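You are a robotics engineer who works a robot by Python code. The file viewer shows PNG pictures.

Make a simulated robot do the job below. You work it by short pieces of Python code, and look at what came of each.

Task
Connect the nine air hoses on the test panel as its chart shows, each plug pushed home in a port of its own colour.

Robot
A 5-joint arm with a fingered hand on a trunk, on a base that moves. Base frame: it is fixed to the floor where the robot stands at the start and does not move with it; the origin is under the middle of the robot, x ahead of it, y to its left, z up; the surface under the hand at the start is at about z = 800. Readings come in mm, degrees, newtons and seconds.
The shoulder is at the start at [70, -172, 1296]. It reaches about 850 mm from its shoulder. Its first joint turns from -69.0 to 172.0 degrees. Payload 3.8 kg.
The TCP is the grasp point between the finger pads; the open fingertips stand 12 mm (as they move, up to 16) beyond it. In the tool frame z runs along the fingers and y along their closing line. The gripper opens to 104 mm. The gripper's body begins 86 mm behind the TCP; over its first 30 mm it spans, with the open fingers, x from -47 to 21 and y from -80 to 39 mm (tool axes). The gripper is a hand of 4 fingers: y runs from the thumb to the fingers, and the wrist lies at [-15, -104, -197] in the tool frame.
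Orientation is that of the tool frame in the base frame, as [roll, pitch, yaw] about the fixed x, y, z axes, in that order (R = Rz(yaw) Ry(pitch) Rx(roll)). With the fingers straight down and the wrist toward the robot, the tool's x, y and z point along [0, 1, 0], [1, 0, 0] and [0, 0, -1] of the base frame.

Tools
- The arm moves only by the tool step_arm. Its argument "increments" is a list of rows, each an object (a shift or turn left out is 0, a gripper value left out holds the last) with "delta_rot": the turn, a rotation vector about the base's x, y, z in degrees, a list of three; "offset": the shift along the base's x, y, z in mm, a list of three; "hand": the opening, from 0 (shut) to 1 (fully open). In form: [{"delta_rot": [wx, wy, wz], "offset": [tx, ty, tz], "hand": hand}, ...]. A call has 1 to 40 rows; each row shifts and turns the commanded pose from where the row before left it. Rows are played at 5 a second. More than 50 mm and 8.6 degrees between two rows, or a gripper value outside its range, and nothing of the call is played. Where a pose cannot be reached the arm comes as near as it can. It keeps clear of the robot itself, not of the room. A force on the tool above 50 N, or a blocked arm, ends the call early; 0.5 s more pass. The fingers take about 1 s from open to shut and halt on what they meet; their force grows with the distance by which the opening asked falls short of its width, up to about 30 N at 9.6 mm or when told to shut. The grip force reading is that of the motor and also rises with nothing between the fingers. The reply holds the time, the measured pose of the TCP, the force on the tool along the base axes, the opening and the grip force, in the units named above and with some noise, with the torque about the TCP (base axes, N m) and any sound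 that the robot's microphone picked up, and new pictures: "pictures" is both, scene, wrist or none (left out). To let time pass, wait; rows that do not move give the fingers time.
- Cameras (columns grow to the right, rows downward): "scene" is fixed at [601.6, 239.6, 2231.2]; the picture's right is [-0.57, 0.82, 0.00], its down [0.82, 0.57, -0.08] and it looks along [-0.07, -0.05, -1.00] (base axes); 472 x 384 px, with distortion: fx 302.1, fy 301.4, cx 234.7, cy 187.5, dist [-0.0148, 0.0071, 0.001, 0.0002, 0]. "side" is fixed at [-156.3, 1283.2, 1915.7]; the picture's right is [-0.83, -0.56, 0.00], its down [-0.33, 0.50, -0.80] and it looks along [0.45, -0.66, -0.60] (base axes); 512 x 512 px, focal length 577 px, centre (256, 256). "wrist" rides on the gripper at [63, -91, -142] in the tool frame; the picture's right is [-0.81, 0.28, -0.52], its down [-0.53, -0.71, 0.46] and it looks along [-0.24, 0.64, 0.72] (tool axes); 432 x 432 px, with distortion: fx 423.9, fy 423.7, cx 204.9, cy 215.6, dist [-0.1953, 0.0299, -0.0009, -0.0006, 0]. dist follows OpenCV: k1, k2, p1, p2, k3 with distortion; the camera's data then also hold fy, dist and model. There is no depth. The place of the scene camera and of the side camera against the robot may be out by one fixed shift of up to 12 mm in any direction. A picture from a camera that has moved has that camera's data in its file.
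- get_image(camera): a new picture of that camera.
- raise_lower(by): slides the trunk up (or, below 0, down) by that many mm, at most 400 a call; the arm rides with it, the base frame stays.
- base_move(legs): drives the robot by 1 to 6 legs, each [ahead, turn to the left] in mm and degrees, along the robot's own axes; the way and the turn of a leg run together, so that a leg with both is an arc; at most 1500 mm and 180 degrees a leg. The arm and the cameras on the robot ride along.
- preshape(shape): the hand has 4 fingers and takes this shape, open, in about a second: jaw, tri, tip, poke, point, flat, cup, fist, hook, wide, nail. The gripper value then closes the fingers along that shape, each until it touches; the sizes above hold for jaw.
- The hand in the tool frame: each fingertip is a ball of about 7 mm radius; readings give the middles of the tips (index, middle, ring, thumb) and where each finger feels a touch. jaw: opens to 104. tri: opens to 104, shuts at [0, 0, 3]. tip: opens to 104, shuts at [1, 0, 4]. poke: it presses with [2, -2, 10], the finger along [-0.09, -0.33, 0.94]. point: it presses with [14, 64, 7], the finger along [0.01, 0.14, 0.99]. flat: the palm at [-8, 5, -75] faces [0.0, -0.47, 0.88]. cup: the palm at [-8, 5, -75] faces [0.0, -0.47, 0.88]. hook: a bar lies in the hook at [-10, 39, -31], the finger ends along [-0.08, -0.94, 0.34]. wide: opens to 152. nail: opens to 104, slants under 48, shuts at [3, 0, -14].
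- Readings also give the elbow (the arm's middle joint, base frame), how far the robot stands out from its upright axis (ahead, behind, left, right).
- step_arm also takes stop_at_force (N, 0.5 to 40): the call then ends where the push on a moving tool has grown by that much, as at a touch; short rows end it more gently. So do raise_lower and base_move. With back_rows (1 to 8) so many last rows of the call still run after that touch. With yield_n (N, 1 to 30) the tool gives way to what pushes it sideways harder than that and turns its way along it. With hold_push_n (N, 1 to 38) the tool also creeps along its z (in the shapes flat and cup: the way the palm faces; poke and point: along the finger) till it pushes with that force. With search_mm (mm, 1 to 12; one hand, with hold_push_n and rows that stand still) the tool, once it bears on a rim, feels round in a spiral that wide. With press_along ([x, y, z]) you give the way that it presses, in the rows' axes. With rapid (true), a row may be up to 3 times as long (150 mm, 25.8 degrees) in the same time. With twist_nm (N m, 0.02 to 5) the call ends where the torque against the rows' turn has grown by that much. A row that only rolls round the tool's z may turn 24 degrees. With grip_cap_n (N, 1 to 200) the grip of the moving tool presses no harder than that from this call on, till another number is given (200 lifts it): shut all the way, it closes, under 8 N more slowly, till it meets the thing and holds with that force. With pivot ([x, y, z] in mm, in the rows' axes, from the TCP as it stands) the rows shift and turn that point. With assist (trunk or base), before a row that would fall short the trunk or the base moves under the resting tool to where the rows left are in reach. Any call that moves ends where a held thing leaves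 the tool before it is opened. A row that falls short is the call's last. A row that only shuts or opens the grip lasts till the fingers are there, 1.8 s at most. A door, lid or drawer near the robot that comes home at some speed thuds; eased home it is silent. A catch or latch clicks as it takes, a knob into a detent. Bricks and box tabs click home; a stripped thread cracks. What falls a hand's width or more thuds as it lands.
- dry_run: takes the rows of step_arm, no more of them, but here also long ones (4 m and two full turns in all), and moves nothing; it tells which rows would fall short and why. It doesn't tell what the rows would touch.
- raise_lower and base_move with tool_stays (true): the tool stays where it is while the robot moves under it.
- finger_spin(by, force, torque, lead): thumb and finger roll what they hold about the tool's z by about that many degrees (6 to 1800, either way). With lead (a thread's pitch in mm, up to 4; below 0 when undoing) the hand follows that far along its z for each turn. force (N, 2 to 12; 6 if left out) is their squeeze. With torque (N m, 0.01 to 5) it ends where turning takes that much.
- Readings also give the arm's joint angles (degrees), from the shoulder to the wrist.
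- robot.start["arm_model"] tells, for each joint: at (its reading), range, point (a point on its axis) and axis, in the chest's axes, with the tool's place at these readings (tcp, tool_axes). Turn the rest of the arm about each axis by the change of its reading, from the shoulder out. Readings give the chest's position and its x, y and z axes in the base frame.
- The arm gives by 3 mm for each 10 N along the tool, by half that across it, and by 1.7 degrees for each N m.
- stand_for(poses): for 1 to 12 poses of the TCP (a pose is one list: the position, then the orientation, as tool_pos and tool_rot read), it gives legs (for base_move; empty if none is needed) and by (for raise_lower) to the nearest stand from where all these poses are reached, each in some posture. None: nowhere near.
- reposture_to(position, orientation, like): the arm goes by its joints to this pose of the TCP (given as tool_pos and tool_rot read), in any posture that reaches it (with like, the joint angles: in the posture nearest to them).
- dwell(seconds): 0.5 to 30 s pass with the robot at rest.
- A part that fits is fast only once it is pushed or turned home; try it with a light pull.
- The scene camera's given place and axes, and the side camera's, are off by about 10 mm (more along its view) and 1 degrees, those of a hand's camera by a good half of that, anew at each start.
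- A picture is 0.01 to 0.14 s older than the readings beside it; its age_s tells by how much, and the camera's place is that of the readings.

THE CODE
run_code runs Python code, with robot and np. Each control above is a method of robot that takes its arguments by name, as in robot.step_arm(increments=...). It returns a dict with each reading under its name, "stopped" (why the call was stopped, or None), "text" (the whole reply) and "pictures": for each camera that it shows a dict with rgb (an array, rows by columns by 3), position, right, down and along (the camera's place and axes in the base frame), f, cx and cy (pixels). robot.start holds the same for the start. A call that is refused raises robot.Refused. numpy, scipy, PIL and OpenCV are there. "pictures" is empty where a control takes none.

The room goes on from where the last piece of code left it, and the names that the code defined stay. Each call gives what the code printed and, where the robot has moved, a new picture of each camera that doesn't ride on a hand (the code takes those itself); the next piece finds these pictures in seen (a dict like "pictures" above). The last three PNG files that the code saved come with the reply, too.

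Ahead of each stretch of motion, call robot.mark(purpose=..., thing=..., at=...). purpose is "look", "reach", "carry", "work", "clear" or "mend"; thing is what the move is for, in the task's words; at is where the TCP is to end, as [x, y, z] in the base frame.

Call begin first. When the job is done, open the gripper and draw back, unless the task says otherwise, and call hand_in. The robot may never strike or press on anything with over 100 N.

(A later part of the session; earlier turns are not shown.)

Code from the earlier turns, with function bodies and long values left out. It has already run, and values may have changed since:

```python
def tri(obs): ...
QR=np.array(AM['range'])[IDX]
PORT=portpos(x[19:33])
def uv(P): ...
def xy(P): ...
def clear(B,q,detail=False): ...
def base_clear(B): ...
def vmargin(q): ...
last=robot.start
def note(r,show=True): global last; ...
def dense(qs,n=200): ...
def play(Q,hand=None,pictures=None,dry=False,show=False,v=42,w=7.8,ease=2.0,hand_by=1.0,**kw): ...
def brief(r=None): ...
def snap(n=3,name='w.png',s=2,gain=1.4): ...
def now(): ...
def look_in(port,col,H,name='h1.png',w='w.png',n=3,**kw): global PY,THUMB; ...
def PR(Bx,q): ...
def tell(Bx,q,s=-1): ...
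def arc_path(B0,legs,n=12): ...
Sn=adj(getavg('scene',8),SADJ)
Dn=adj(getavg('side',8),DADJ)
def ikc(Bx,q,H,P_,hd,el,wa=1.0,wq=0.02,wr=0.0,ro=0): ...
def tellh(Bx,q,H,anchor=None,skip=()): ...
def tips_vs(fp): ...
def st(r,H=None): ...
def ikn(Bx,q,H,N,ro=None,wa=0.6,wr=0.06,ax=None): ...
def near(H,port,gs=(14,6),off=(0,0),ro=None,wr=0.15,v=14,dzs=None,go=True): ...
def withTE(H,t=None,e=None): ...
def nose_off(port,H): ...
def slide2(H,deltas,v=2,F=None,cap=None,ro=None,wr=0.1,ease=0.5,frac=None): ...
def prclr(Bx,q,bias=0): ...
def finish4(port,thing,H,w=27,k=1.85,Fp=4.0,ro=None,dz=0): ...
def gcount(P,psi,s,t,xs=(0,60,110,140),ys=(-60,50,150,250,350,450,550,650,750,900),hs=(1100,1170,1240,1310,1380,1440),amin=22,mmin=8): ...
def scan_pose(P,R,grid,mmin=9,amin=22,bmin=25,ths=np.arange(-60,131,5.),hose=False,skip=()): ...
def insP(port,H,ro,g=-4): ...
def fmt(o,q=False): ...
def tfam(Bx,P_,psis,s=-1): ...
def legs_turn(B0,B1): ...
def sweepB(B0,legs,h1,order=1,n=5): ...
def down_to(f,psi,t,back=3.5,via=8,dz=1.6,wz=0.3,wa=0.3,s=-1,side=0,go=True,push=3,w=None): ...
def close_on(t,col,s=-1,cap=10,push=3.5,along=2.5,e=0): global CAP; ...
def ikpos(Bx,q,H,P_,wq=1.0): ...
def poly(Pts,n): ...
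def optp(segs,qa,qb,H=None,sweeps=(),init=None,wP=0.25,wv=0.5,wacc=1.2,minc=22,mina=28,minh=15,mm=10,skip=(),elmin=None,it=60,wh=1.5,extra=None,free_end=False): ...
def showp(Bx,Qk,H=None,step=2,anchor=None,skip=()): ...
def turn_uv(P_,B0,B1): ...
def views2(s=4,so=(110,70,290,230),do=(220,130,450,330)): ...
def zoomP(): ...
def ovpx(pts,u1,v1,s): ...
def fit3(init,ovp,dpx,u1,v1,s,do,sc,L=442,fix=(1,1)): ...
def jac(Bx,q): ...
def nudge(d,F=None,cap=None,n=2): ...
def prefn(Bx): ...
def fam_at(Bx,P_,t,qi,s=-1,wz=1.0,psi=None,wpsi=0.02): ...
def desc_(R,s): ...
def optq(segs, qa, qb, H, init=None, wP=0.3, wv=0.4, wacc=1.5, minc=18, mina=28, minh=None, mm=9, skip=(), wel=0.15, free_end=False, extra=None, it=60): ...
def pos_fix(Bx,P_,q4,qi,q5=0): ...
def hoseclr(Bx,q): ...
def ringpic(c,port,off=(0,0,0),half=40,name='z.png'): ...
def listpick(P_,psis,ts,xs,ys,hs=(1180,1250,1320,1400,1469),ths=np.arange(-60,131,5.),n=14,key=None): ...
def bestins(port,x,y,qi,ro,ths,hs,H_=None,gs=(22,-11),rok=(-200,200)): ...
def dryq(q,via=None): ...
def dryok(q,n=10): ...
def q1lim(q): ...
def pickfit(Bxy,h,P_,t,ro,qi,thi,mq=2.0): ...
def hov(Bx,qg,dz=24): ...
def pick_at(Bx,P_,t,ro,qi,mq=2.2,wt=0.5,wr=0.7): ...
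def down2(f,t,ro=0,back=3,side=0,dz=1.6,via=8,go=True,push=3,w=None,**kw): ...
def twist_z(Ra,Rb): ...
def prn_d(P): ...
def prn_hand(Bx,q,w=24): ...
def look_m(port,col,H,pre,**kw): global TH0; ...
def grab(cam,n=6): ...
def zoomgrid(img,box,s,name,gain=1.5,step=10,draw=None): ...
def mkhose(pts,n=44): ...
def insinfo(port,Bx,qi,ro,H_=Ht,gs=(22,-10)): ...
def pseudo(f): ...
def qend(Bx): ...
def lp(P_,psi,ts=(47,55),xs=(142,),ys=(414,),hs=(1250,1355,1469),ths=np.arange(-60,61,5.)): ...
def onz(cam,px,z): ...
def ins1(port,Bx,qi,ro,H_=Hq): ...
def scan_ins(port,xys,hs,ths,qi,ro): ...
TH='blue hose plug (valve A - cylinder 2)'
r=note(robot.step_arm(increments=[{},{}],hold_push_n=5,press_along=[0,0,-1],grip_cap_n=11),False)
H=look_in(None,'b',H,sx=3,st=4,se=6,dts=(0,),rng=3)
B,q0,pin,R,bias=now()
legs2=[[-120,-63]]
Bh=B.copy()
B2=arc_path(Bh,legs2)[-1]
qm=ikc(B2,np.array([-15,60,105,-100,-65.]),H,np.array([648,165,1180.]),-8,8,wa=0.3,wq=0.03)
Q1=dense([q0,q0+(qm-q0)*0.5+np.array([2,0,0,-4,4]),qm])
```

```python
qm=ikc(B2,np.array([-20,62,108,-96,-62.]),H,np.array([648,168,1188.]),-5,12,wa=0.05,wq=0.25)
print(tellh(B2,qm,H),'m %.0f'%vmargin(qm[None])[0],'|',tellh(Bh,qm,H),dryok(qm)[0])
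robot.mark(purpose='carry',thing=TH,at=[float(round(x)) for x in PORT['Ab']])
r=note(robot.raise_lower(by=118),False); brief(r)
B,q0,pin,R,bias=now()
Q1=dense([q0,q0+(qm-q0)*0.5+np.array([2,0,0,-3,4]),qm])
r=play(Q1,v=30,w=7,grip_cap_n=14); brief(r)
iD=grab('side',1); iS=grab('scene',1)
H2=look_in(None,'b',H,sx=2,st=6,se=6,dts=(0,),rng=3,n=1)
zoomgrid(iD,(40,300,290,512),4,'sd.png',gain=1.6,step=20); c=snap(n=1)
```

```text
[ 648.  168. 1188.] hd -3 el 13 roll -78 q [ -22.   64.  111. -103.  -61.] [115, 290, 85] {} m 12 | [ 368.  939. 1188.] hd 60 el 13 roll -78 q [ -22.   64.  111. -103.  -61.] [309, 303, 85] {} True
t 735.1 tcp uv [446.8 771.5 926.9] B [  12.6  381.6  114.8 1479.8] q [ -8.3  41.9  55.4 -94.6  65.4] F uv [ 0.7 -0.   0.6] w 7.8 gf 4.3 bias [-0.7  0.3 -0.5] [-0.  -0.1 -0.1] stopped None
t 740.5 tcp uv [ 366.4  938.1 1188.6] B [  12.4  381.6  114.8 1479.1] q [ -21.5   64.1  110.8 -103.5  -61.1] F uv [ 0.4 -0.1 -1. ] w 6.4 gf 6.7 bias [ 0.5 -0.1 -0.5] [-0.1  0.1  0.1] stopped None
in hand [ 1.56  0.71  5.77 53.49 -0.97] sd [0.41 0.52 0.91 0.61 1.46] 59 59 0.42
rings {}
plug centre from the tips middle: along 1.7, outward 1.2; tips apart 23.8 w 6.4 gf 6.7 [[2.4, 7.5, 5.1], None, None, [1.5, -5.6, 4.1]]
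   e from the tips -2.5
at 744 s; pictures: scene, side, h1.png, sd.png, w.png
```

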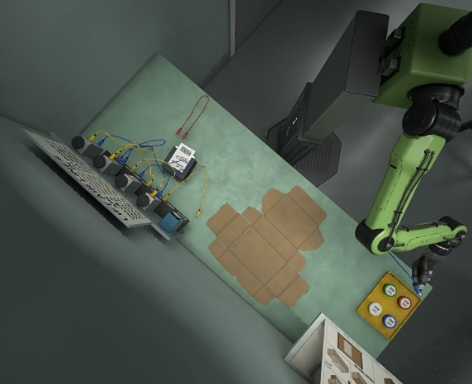

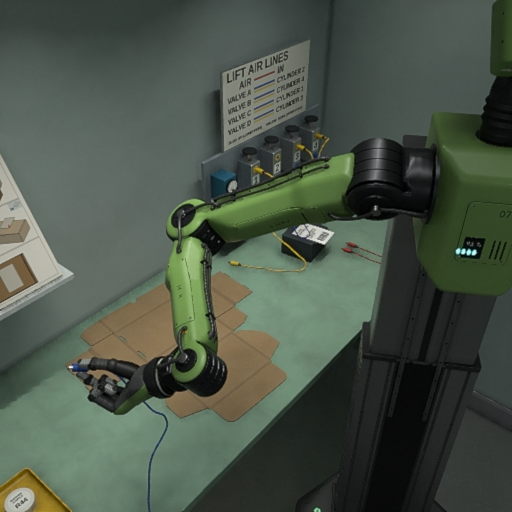

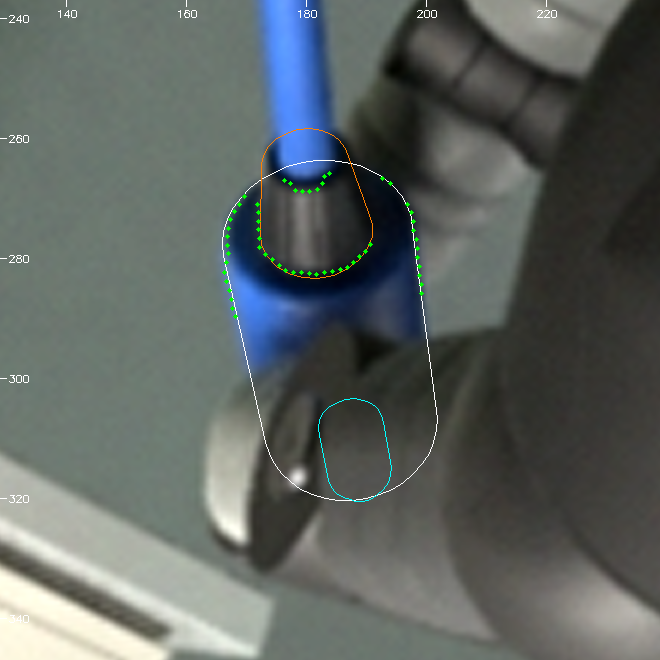

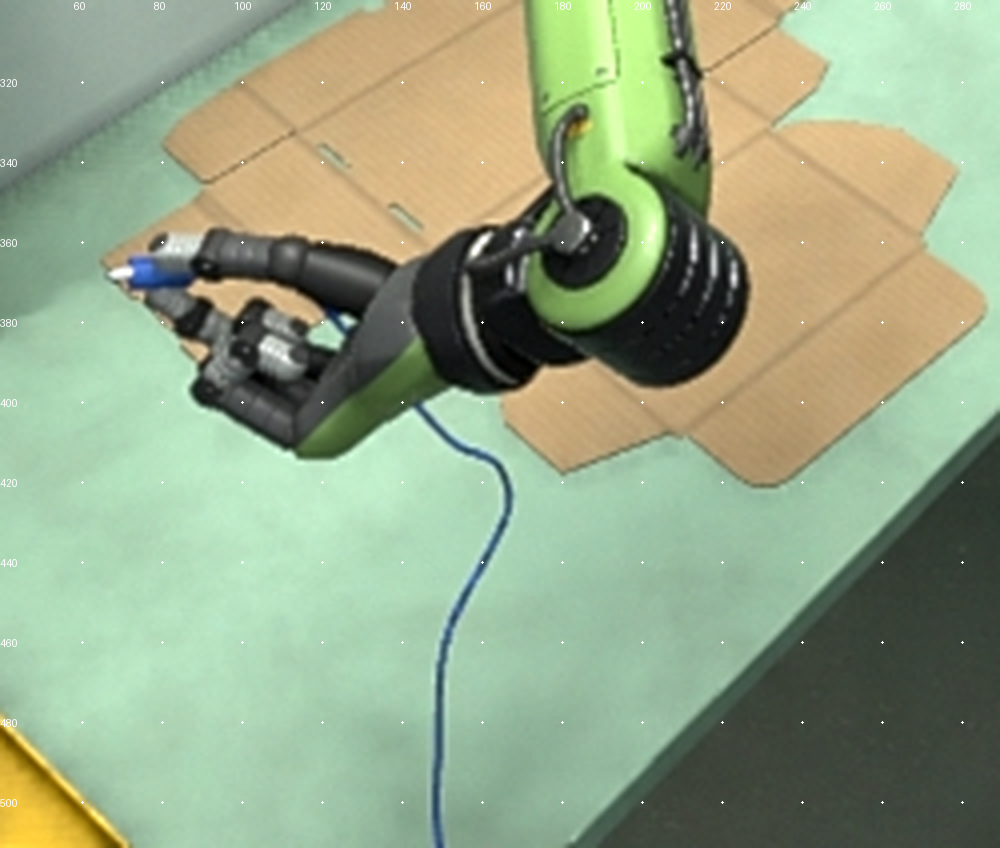

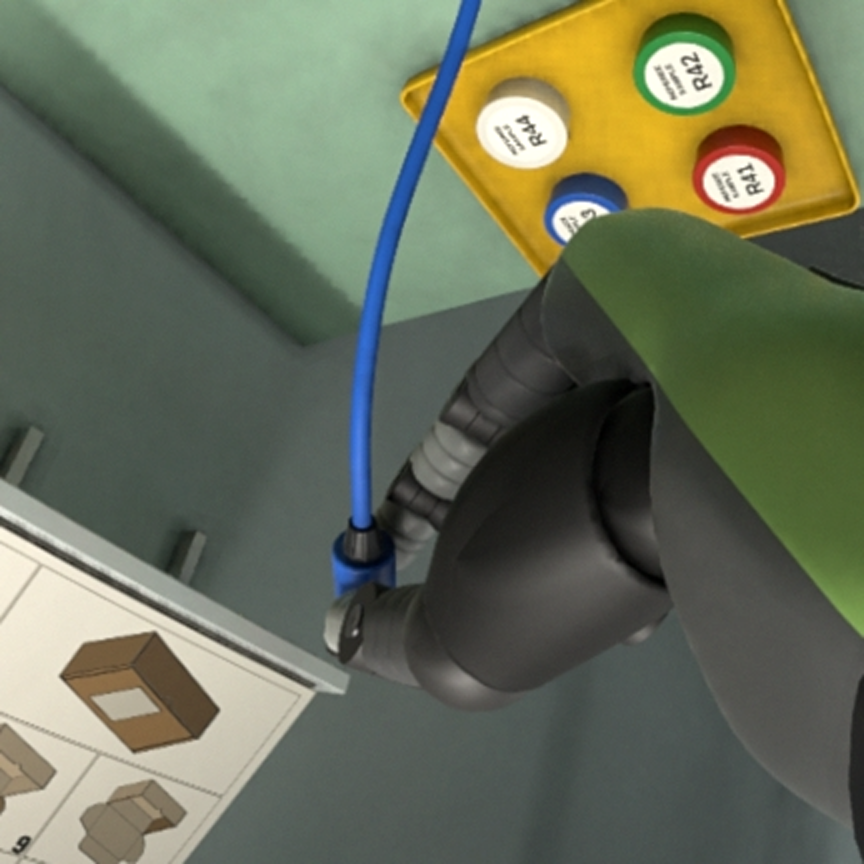

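```python
for a,b in (((322.5,313),(73,277)),):
    X,e=tri([(Sn,a),(Dn,b)]); print(uv(X),e)
B,q0,pin,R,bias=now()
for Bx in arc_path(B,legs2,8)[:6]: print(tellh(Bx,q0,H2),{k:round(v) for k,v in clear(Bx,q0,True).items() if v<200} if isinstance(clear(Bx,q0,True),dict) else clear(Bx,q0,True))
```

```text
[ 641.74  763.21 1136.12] [array([-0.1, -0.4]), array([-0.6, -0.1])]
[ 372.  939. 1189.] hd 60 el 14 roll -77 q [ -22.   64.  111. -104.  -61.] [305, 301, 85] {} {}
[ 426.  892. 1189.] hd 55 el 14 roll -77 q [ -22.   64.  111. -104.  -61.] [250, 297, 85] {} {}
[ 475.  839. 1189.] hd 49 el 14 roll -77 q [ -22.   64.  111. -104.  -61.] [199, 305, 85] {} {}
[ 520.  783. 1189.] hd 44 el 14 roll -77 q [ -22.   64.  111. -104.  -61.] [153, 312, 85] {} {}
[ 559.  722. 1189.] hd 39 el 14 roll -77 q [ -22.   64.  111. -104.  -61.] [131, 305, 85] {} {}
[ 593.  659. 1189.] hd 34 el 14 roll -77 q [ -22.   64.  111. -104.  -61.] [151, 289, 85] {} {}
at 744 s; pictures: none, as the robot has not moved
```

```python
r=note(robot.base_move(legs=legs2),False); brief(r)
iD=grab('side',1); iS=grab('scene',1)
H2=look_in(None,'b',H2,sx=2,st=6,se=6,dts=(0,),rng=3,n=1)
zoomgrid(iS,(150,130,290,260),6,'sc.png'); zoomgrid(iD,(190,150,340,350),5,'sd.png',gain=1.8); c=snap(n=1)
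```

```text
t 748.7 tcp uv [ 647.   174.3 1189. ] B [  -0.5  267.7   52.2 1479.5] q [ -21.4   64.   110.7 -103.7  -61.5] F uv [ 0.1 -0.6  0.9] w 0.3 gf 8.5 bias [-0.5  0.2 -0.5] [ 0.  -0.  -0.1] stopped stopped in leg 1: the held thing left the tool; the commanded pose is now the measured one
in-hand fit failed
rings {'IN': ([1.2, 2.6], 12.55, 32), 'AIR': ([1.3, 2.1], 11.97, 46)}
at 749 s; pictures: scene, side, sc.png, sd.png, w.png
```

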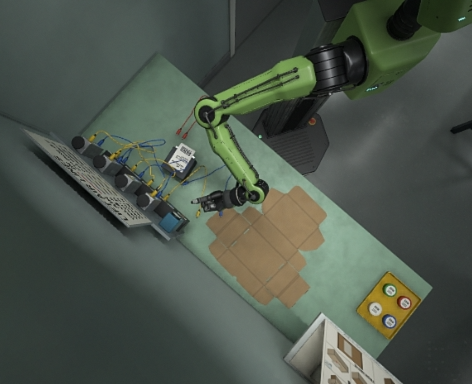

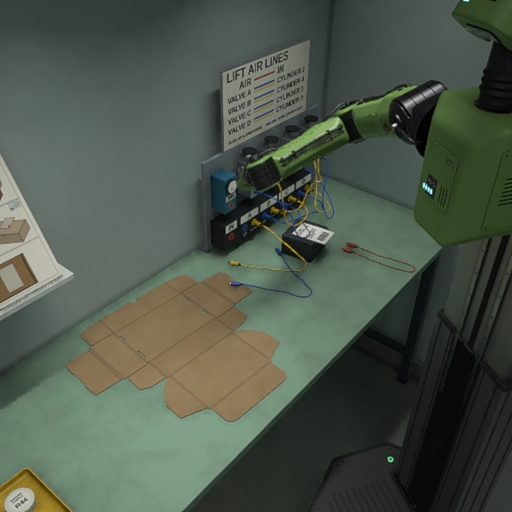

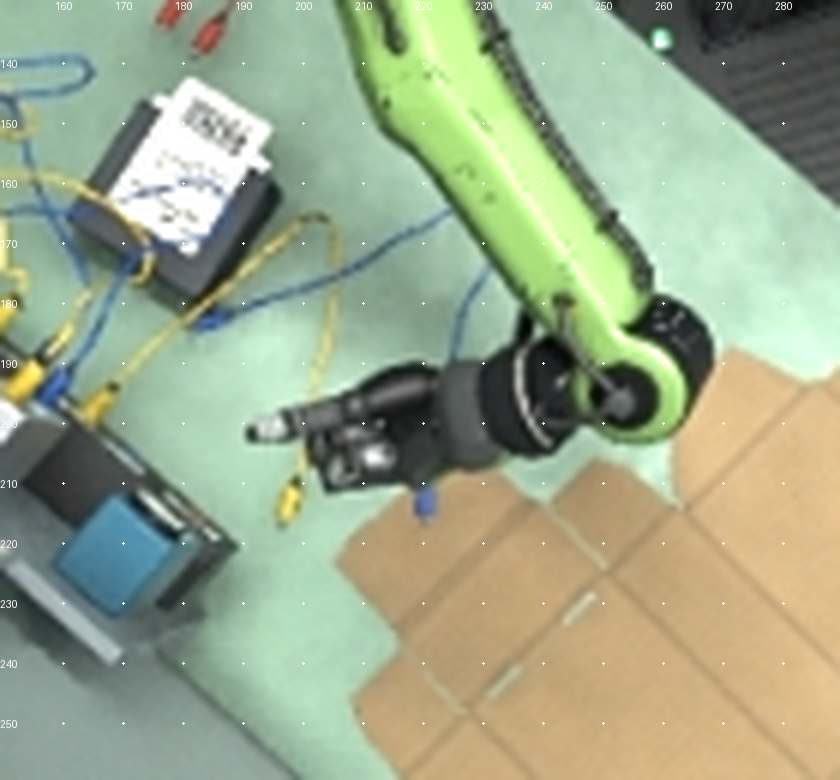

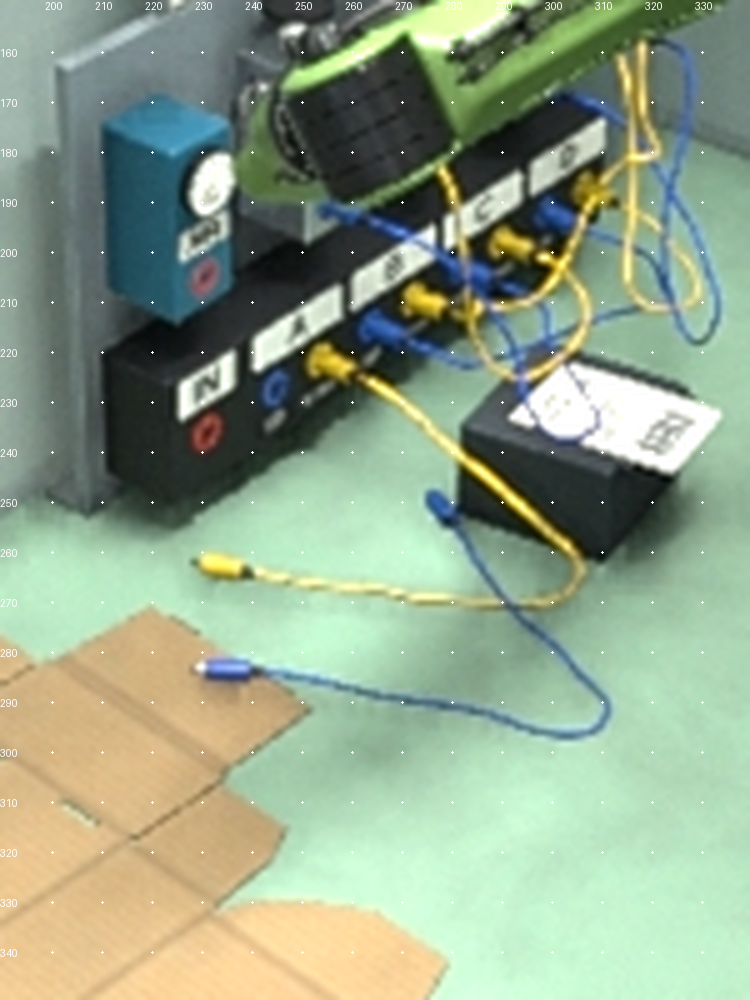

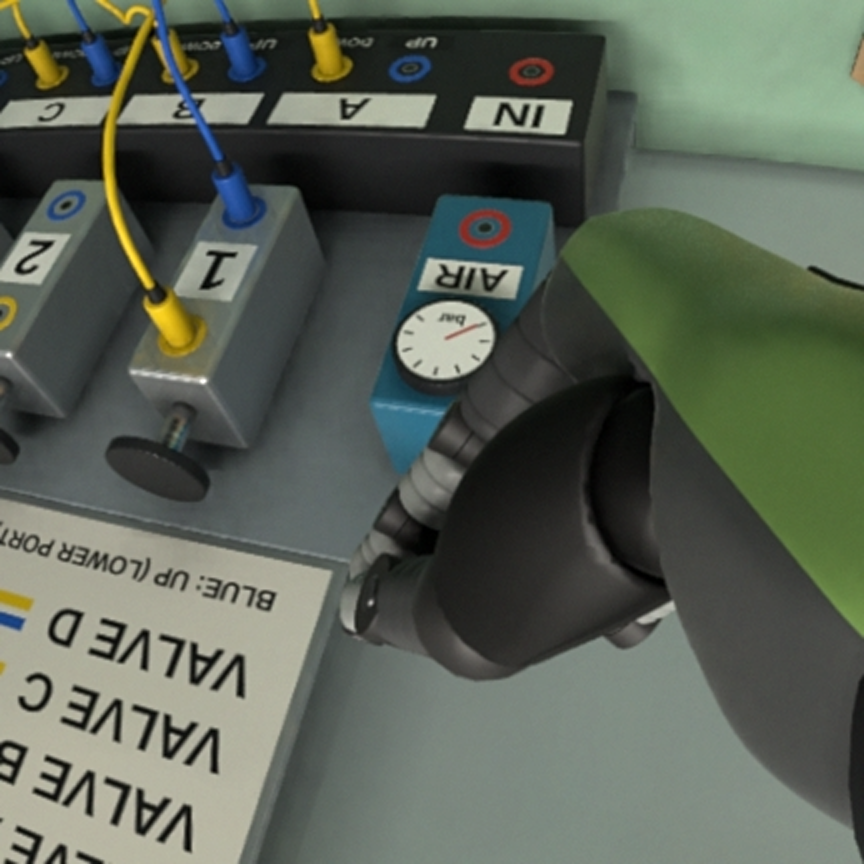

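```python
print(last['text'][-260:]); print(last.get('sound'),last.get('heard'))
iD=grab('side',8); iS=grab('scene',8)
zoomgrid(iD,(220,235,330,305),9,'sd.png',gain=1.6); zoomgrid(iS,(165,150,245,225),12,'sc.png')
print('P1',onz(Sn,(181.8,183.6),807),onz(Sn,(187.8,182.3),807),onz(Dn,(275.5,248),807),onz(Dn,(279.5,253),807))
print('P2',onz(Dn,(230,283),810),onz(Dn,(240,283.3),810),onz(Sn,(220.3,216),810))
for px in ((286,263),(292,271),(303,282),(311,291),(305,296.5),(285,291.5),(260,287)): print(px,onz(Dn,px,803).round())
```

```text
ut: [360.0, 272.0, 309.0, 635.0]
chest position: [-0.5, 267.7, 1479.5]
chest axes: [[0.6132, 0.7899, 0.0], [-0.7899, 0.6132, 0.0003], [0.0002, -0.0001, 1.0]]
heard: thud
stopped in leg 1: the held thing left the tool; the commanded pose is now the measured one
None thud
P1 [642.67  28.2  807.  ] [619.54  45.28 807.  ] [647.19  29.25 807.  ] [620.05  42.75 807.  ]
P2 [637.95 264.78 810.  ] [613.88 246.29 810.  ] [637.27 264.6  810.  ]
(286, 263) [574.  68. 803.]
(292, 271) [535.  88. 803.]
(303, 282) [476. 111. 803.]
(311, 291) [433. 130. 803.]
(305, 296.5) [432. 162. 803.]
(285, 291.5) [491. 182. 803.]
(260, 287) [562. 214. 803.]
at 749 s; pictures: sd.png, sc.png
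```

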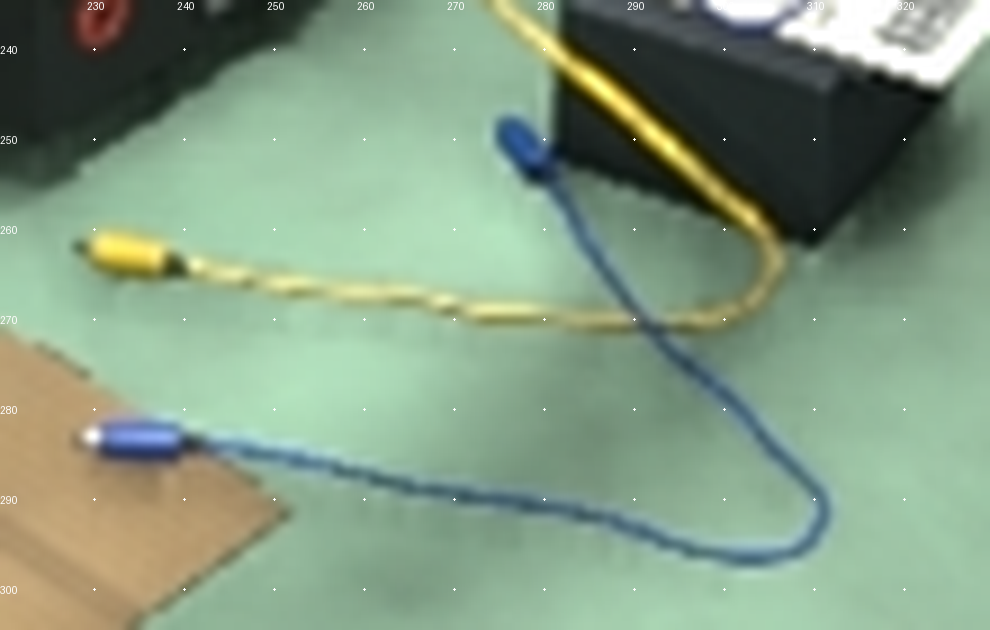

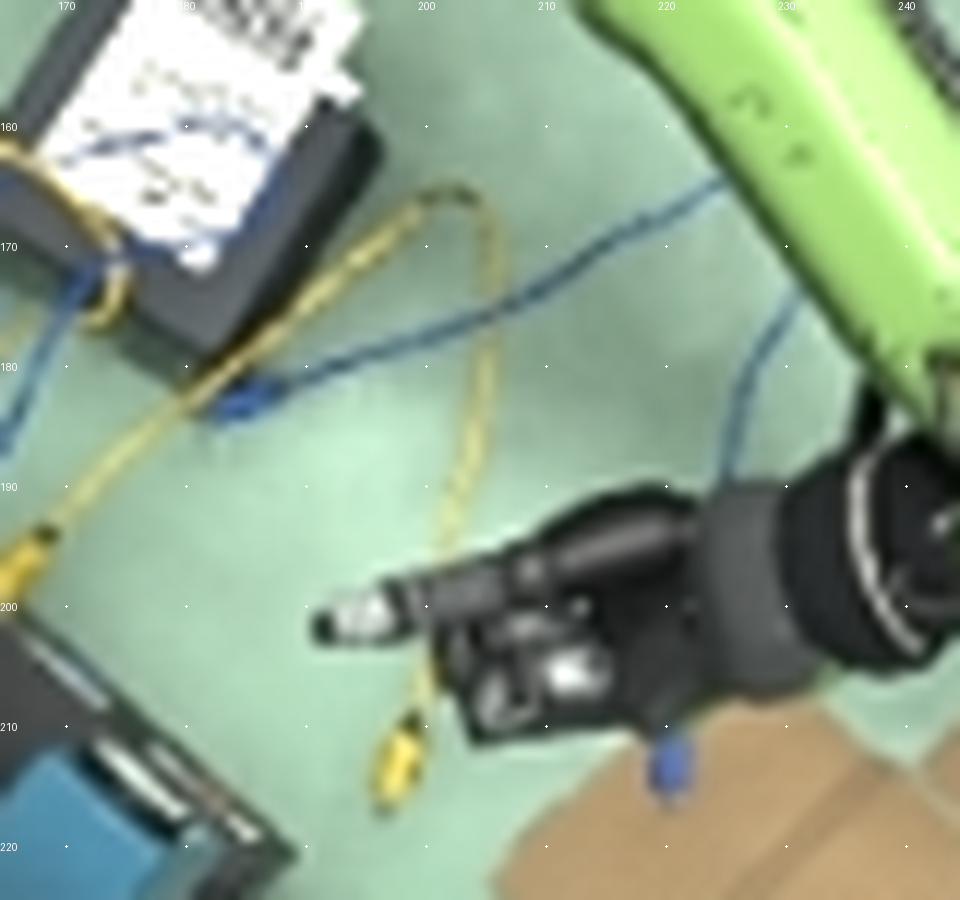

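```python
B,q0,pin,R,bias=now(); print(B)
def picks(Bx,P_,t=52,inits=([-20,40,70,-10,-30.],[-35,40,100,-30,-20.],[-10,10,90,-30,-70.],[-40,60,100,10,10.],[-30,20,100,-70,-90.])):
    out=[]
    for qi in inits:
        q=pick_at(Bx,np.array([P_[0],P_[1],808.5]),t,0,np.array(qi))
        p,R=PR(Bx,q); d=desc_(R,-1)
        if np.linalg.norm(uv(p)-[P_[0],P_[1],808.5])<1.5 and abs(d[1]-t)<5 and abs(d[2])<4 and not any(np.abs(q-o[0]).max()<3 for o in out): out.append((q,d))
    return out
for P_ in ((490,142),(530,160),(460,180),(520,200),(702,178),(626,256)):
    for h in (1300,1362,1420,1480):
        Bx=B.copy(); Bx[3]=h
        print(P_,h,' | '.join('hd%.0f t%.0f m%.0f %s'%(d[0],d[1],vmargin(q[None])[0],q.round().astype(int).tolist()) for q,d in picks(Bx,P_)))
```

```text
[  -0.5   267.7    52.18 1479.5 ]
(490, 142) 1300 hd48 t52 m8 [-58, 61, 64, 65, -33]
(490, 142) 1362 hd30 t52 m17 [-49, 48, 61, 54, -30]
(490, 142) 1420 hd17 t52 m27 [-39, 38, 52, 50, -31]
(490, 142) 1480 hd5 t52 m28 [-24, 30, 30, 53, -34]
(530, 160) 1300 hd43 t52 m13 [-53, 62, 62, 62, -27]
(530, 160) 1362 hd26 t52 m22 [-44, 49, 60, 50, -26] | hd-162 t48 m12 [21, 36, 28, -103, 77]
(530, 160) 1420 hd13 t52 m32 [-34, 39, 51, 45, -28]
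(530, 160) 1480 hd1 t52 m26 [-19, 31, 28, 50, -31]
(460, 180) 1300 hd51 t55 m7 [-59, 60, 73, 60, -36]
(460, 180) 1362 hd32 t52 m14 [-52, 48, 72, 46, -33]
(460, 180) 1420 hd19 t52 m24 [-42, 36, 63, 42, -34]
(460, 180) 1480 hd8 t52 m37 [-29, 28, 45, 45, -37]
(520, 200) 1300 hd45 t52 m13 [-53, 63, 70, 55, -27]
(520, 200) 1362 hd26 t52 m22 [-44, 49, 68, 42, -26]
(520, 200) 1420 hd13 t52 m31 [-35, 38, 59, 37, -29]
(520, 200) 1480 hd3 t52 m37 [-22, 30, 39, 42, -33]
(702, 178) 1300 hd8 t52 m37 [-29, 59, 50, 39, -6]
(702, 178) 1362 hd-6 t52 m43 [-19, 49, 45, 28, -10]
(702, 178) 1420 hd-18 t52 m20 [-2, 40, 22, 30, -18]
(702, 178) 1480 
(626, 256) 1300 hd22 t52 m29 [-37, 60, 70, 34, -12]
(626, 256) 1362 hd7 t52 m38 [-28, 47, 66, 22, -16]
(626, 256) 1420 hd-2 t52 m49 [-17, 38, 52, 22, -23]
(626, 256) 1480 hd-11 t52 m16 [2, 29, 18, 35, -31]
at 749 s; pictures: none, as the robot has not moved
```

```python
from scipy.optimize import least_squares as lsq
def ikd(Bx,qi,P_,t=58,ro=0,wt=0.15,wr=0.2,wq=0.05):
    def res_(q):
        p,R=PR(Bx,q); d=desc_(R,-1)
        return np.r_[uv(p)-P_,wt*(d[1]-t),wr*(d[2]-ro),wq*(q-qi),2*max(0,q1lim(q)+4-q[1]),np.maximum(0,QR[:,0]+10-q),np.maximum(0,q-QR[:,1]+10)]
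    return lsq(res_,qi).x
print(QR)
q=np.array([-28,29,40,48,-36.]); QD=[]
for P_ in np.linspace([472,147,808.5],[262,128,808.5],8):
    q=ikd(B,q,P_); QD.append(q); print(tell(B,q),'m %.0f'%vmargin(q[None])[0],q1lim(q))
print(dryok(QD[-1]))
for P_ in ((470,108),(480,104)):
    for t_ in (47,52):
        for q,d in picks(B,P_,t_): print(P_,tell(B,q),prn_hand(B,q),hoseclr(B,q))
```

```text
[[ -66.  170.]
 [ -23.  147.]
 [   2.  144.]
 [-115.  115.]
 [-172.  172.]]
[472. 147. 809.] q [-26.  28.  33.  54. -39.] hd/t/roll [ 8.3 54.4 -1.4] {'table_hand': 13} [0, 91, 45] m 31 -1.2084927051030625
[442. 144. 809.] q [-27.  26.  31.  59. -42.] hd/t/roll [10.4 56.2 -0.5] {'table_hand': 12} [0, 84, 67] m 29 -0.6
[412. 142. 809.] q [-29.  24.  32.  62. -45.] hd/t/roll [12.1 57.2 -0.1] {'table_hand': 12} [0, 80, 85] m 30 -0.6
[382. 139. 808.] q [-31.  22.  33.  64. -48.] hd/t/roll [13.3 57.9  0.2] {'table_hand': 12} [0, 78, 85] m 31 -0.6
[352. 136. 808.] q [-34.  20.  34.  65. -51.] hd/t/roll [14.1 58.1  0.3] {'table_hand': 12} [0, 77, 85] m 32 -0.6
[322. 133. 808.] q [-36.  18.  36.  66. -53.] hd/t/roll [14.5 58.2  0.3] {'table_hand': 12} [0, 80, 85] m 30 -0.6
[292. 131. 808.] q [-38.  16.  37.  67. -56.] hd/t/roll [14.4 58.   0.2] {'table_hand': 12} [0, 91, 85] m 28 -0.6
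[262. 128. 808.] q [-40.  13.  37.  68. -58.] hd/t/roll [14.1 57.8  0.1] {'table_hand': 13} [0, 107, 85] m 26 -0.6
(True, 'every row is in reach\nfingertips at the last pose, as now bent (base frame): [[272.0, 106.0, 807.0], [229.0, 86.0, 847.0], [232.0, 85.0, 866.0], [274.0, 96.0, 809.0]]')
(470, 108) [470. 108. 809.] q [-29.  31.  34.  52. -29.] hd/t/roll [ 3.7 47.   0. ] {'table_hand': 17} [0, 107, 28] [(77, 19), (79, 9), (82, 9)] {}
(470, 108) [470. 108. 808.] q [-24.  29.  22.  61. -34.] hd/t/roll [ 4.8 52.  -0. ] {'table_hand': 14} [0, 94, 28] [(76, 19), (80, 9), (85, 9)] {}
(480, 104) [480. 104. 809.] q [-28.  31.  31.  53. -28.] hd/t/roll [ 2.4 47.   0. ] {'table_hand': 17, 'printer_hand': 58} [0, 101, 18] [(68, 20), (71, 9), (73, 9)] {}
(480, 104) [480. 104. 809.] q [-21.  29.  17.  63. -33.] hd/t/roll [ 3. 52.  0.] {'table_hand': 14, 'printer_hand': 59} [0, 94, 18] [(68, 19), (73, 9), (76, 9)] {}
at 749 s; pictures: scene, side
```

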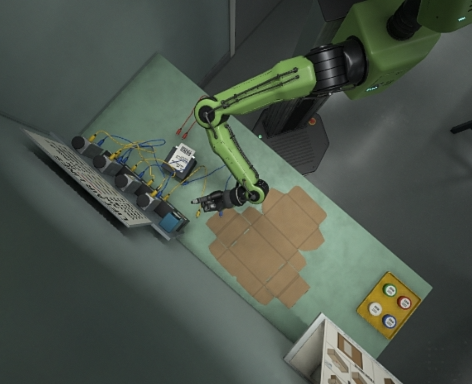

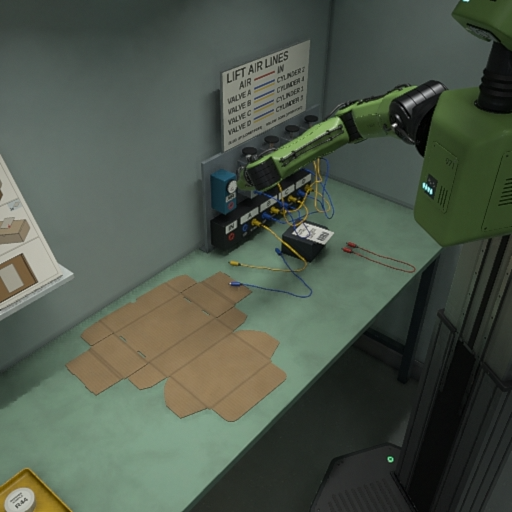

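```python
B,q0,pin,R,bias=now()
qd=ikd(B,QD[0],np.array([470,147,809.5]),t=56); qh=hov(B,qd,32)
Q1=dense([q0,np.array([-26,52,100,-55,-52.]),np.array([-29,40,72,5,-44.]),qh,qd])
for q in list(Q1[::14])+[qd]: print(tell(B,q),'m %.0f'%vmargin(q[None])[0])
```

```text
[ 650.  172. 1190.] q [ -21.   64.  111. -104.  -62.] hd/t/roll [ 80.7 -35.7 -77.7] {} [114, 289, 85] m 11
[ 655.  194. 1138.] q [-23.  61. 109. -90. -59.] hd/t/roll [129.9 -79.3 -76.8] {} [82, 276, 85] m 25
[ 655.  216. 1090.] q [-24.  57. 106. -77. -56.] hd/t/roll [-21.4  76.3 -70.3] {} [85, 263, 85] m 38
[ 650.  236. 1046.] q [-25.  54. 103. -64. -54.] hd/t/roll [ -7.9  66.4 -61.9] {} [94, 250, 85] m 41
[ 642.  254. 1009.] q [-26.  51.  99. -51. -51.] hd/t/roll [ -0.4  62.1 -53.2] {} [109, 239, 85] m 40
[632. 264. 974.] q [-27.  48.  94. -38. -49.] hd/t/roll [  4.2  59.8 -45.1] {} [127, 228, 85] m 39
[621. 265. 941.] q [-28.  46.  88. -25. -48.] hd/t/roll [  7.2  58.5 -37.6] {} [122, 222, 85] m 38
[607. 258. 912.] q [-29.  43.  81. -12. -46.] hd/t/roll [  9.2  57.7 -30.7] {} [95, 206, 85] m 37
[592. 249. 889.] q [-29.  41.  74.   1. -44.] hd/t/roll [ 10.6  57.5 -24.1] {} [73, 170, 85] m 37
[574. 240. 872.] q [-29.  39.  67.  14. -43.] hd/t/roll [ 12.   58.  -17.3] {} [59, 138, 85] m 37
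[553. 224. 863.] q [-29.  37.  58.  30. -42.] hd/t/roll [ 13.8  59.4 -10.2] {} [51, 111, 85] m 37
[528. 203. 859.] q [-29.  35.  49.  45. -41.] hd/t/roll [15.4 60.7 -3.7] {'table_hand': 59} [50, 93, 82] m 37
[500. 177. 856.] q [-29.  33.  41.  57. -40.] hd/t/roll [15.9 61.1  0.9] {'table_hand': 50} [47, 89, 71] m 37
[474. 151. 845.] q [-29.  31.  35.  63. -39.] hd/t/roll [14.4 59.4  2.5] {'table_hand': 41} [36, 103, 57] m 33
[469. 146. 817.] q [-26.  29.  31.  58. -39.] hd/t/roll [ 9.6 55.8  0.3] {'table_hand': 22} [9, 92, 47] m 29
[470. 147. 810.] q [-25.  28.  31.  56. -39.] hd/t/roll [ 8.3 54.9 -0.5] {'table_hand': 14} [1, 89, 46] m 29
at 749 s; pictures: none, as the robot has not moved
```

```python
Q1=dense([q0,np.array([-33,58,102,-55,-50.]),np.array([-35,44,72,5,-42.]),qh,qd])
print([tell(B,q)[:17]+tell(B,q).split('}')[-1] for q in Q1[::25]])
robot.mark(purpose='mend',thing=TH,at=[float(round(x)) for x in xy(np.array([470,147,809.]))])
r=play(Q1,v=40,hand=0.02,grip_cap_n=200); brief(r)
iD=grab('side',2); zoomgrid(iD,(220,215,350,320),7,'sd.png',gain=1.6); c=snap(n=2)
```

```text
['[ 650.  172. 1190 [114, 289, 85]', '[ 654.  195. 1104 [74, 262, 85]', '[ 644.  218. 1031 [87, 239, 85]', '[630. 229. 970.]  [110, 218, 85]', '[605. 207. 910.]  [92, 186, 85]', '[569. 183. 870.]  [55, 130, 72]', '[525. 166. 856.]  [45, 95, 59]', '[482. 151. 851.]  [43, 99, 57]']
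t 753.2 tcp uv [467.2 145.4 811.5] B [  -0.6  267.5   52.2 1479.5] q [-25.2  28.   30.7  56.6 -38.8] F uv [ 0.  -0.4 -0.6] w 2.8 gf 0.0 bias [-0.  -1.1 -0.3] [ 0.1 -0.  -0.1] stopped None
at 753 s; pictures: scene, side, sd.png, w.png
```

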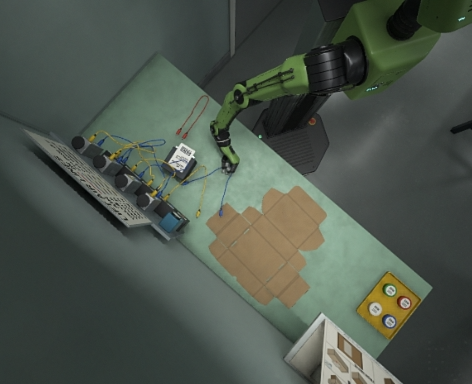

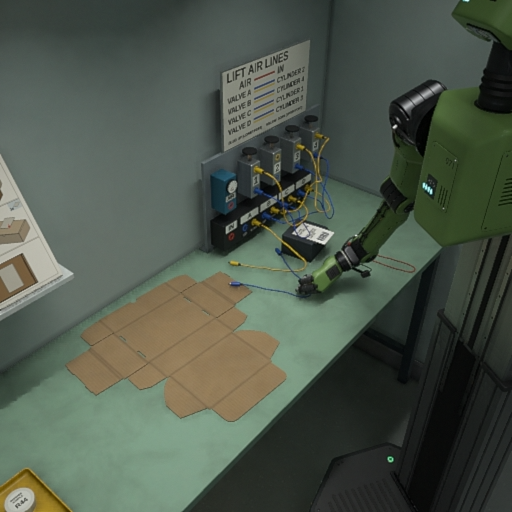

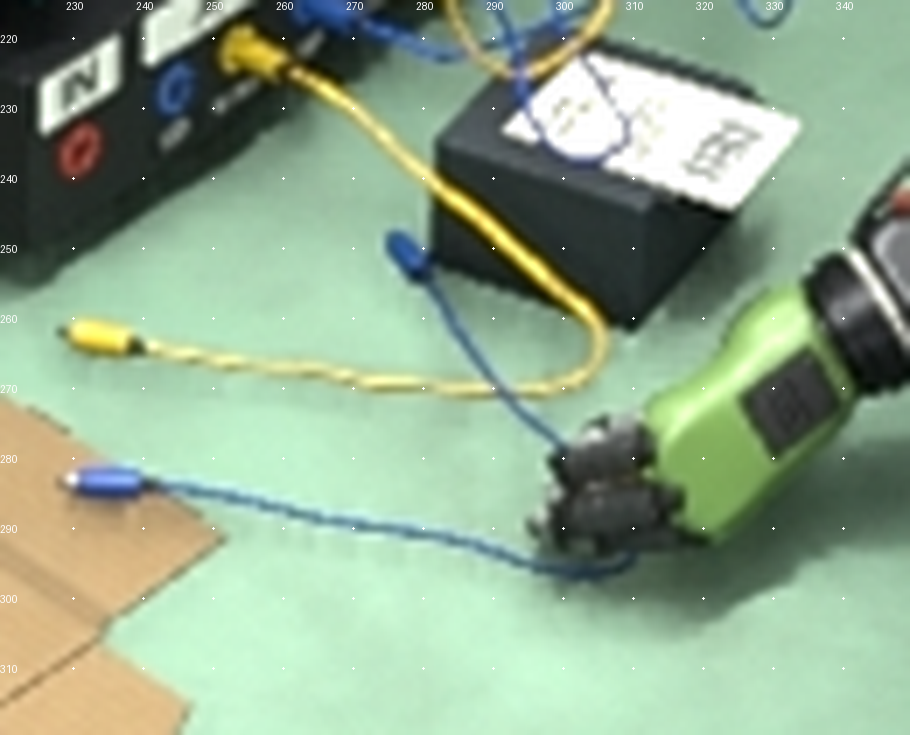

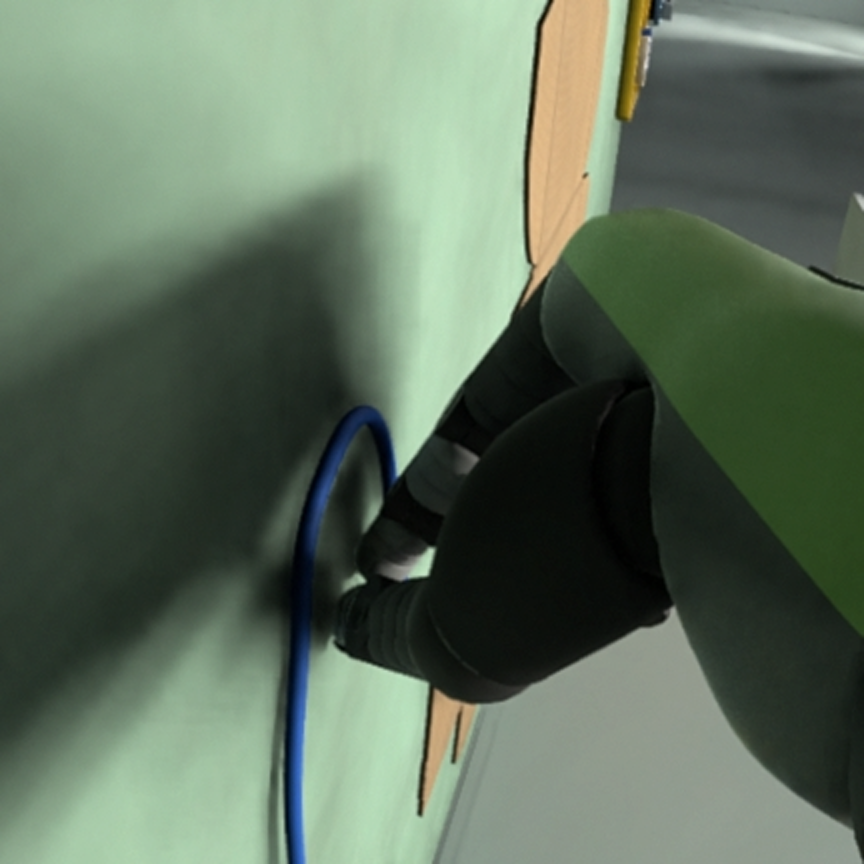

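```python
B,q0,pin,R,bias=now()
q=q0; QD=[q0]
for P_ in np.linspace([445,146,808.3],[275,132,808.3],6):
    q=ikd(B,q,P_-uv(bias)*np.array([0,0,1])); QD.append(q)
robot.mark(purpose='mend',thing=TH,at=[float(round(x)) for x in xy(np.array([275,132,808.]))])
r=play(dense(QD),v=18,hold_push_n=1,press_along=[0,0,-1]); brief(r)
iD=grab('side',3); zoomgrid(iD,(220,215,380,335),6,'sd.png',gain=1.6); iS=grab('scene',3); zoomgrid(iS,(165,120,285,230),8,'sc.png'); c=snap(n=2)
```

```text
t 756.2 tcp uv [272.9 129.3 809.6] B [  -0.9  267.9   52.2 1479.5] q [-38.5  14.   36.7  67.4 -57.3] F uv [ 1.7 -0.1  2.1] w 1.5 gf 0.0 bias [ 0.  -1.3 -0.7] [-0. -0. -0.] stopped None
at 756 s; pictures: scene, side, sd.png, sc.png, w.png
```

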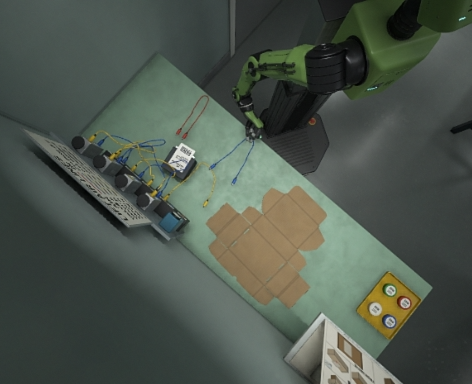

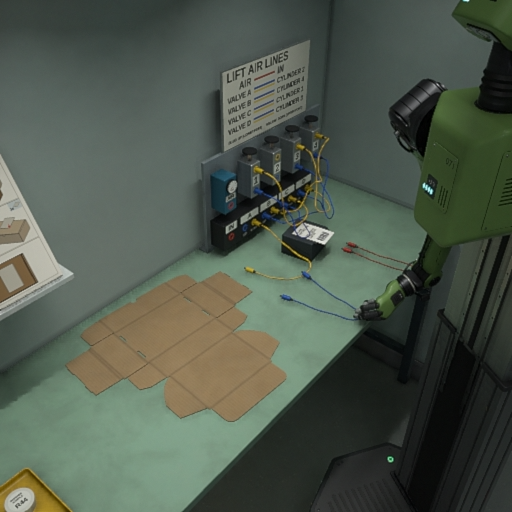

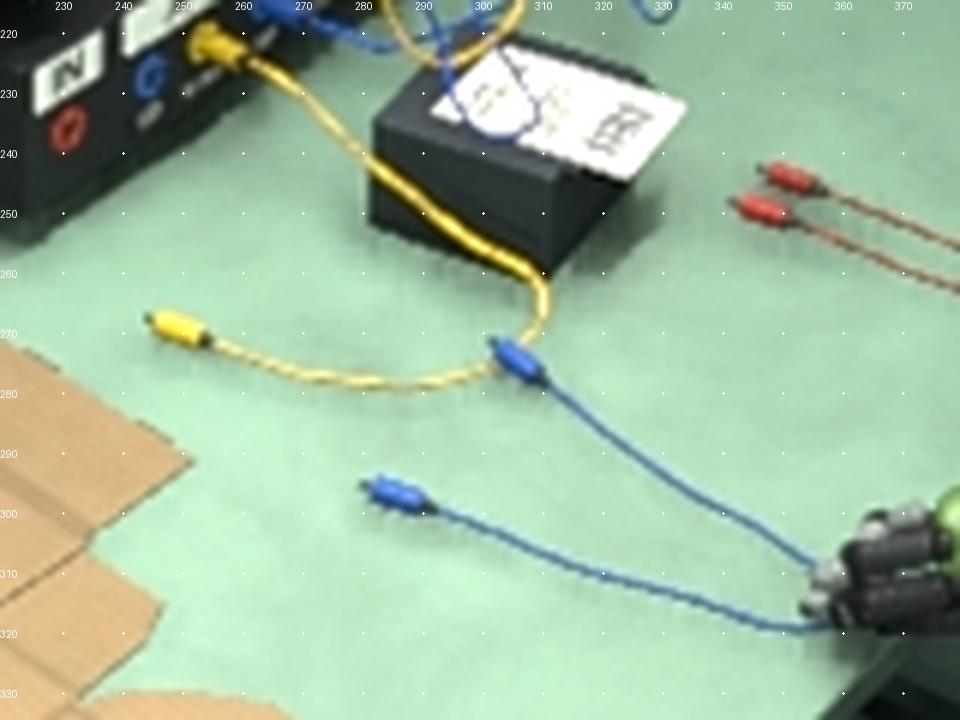

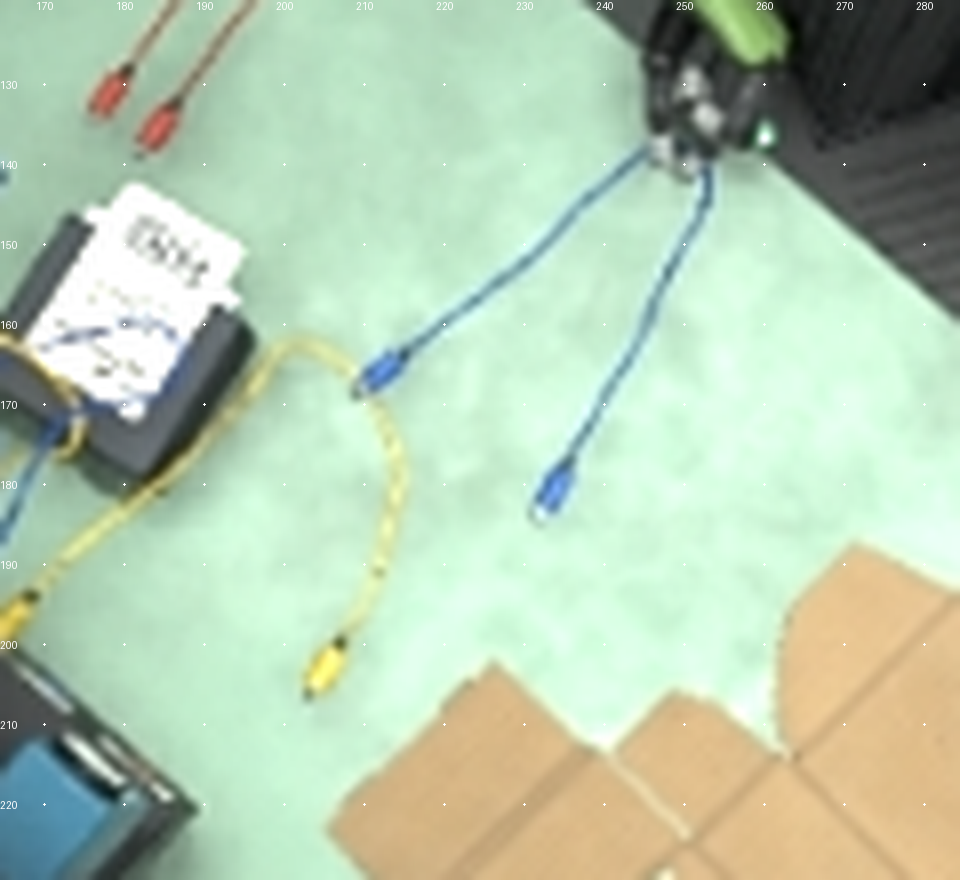

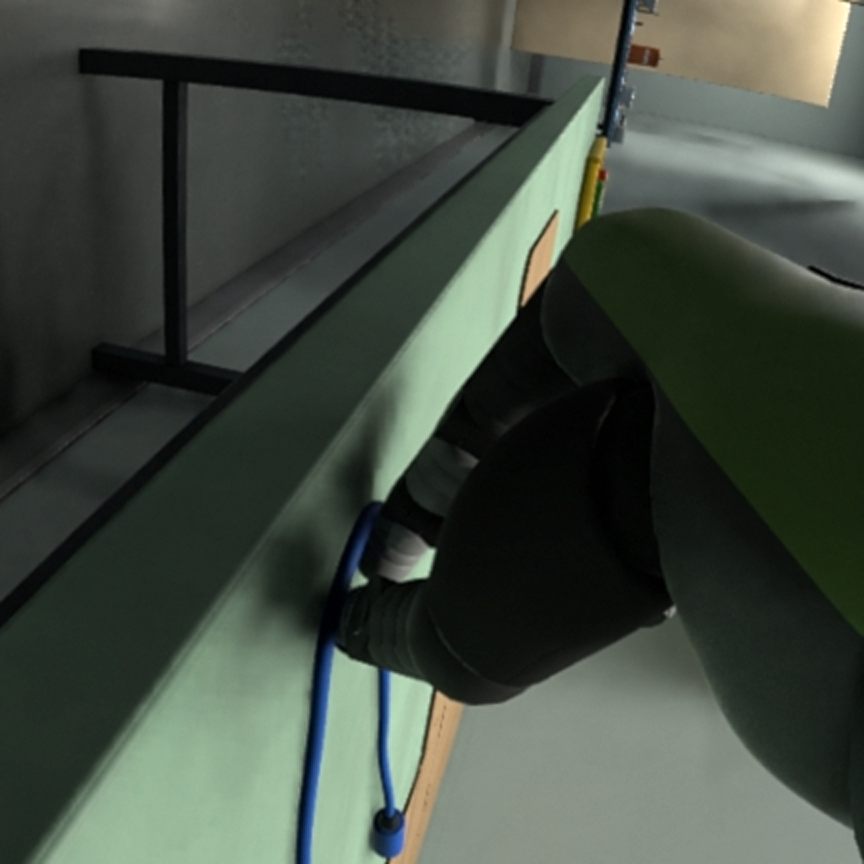

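```python
B,q0,pin,R,bias=now()
q1=ikd(B,q0,np.array([266,124,808.5])); q2=ikd(B,q1,np.array([256,114,808.5]))
r=play(dense([q0,q1,q2]),v=12,hold_push_n=1,press_along=[0,0,-1]); brief(r)
iD=grab('side',3); iS=grab('scene',3); zoomgrid(iD,(280,255,340,305),14,'sd.png',gain=1.6);  zoomgrid(iS,(195,145,245,190),16,'sc.png')
```

```text
t 757.5 tcp uv [254.  112.8 811.4] B [  -0.7  267.8   52.2 1479.5] q [-39.9  13.1  35.2  68.9 -57.7] F uv [0.4 0.6 0.6] w 1.8 gf 0.1 bias [ 0.7 -0.5  0.6] [0.1 0.  0. ] stopped None
at 757 s; pictures: scene, side, sd.png, sc.png
```

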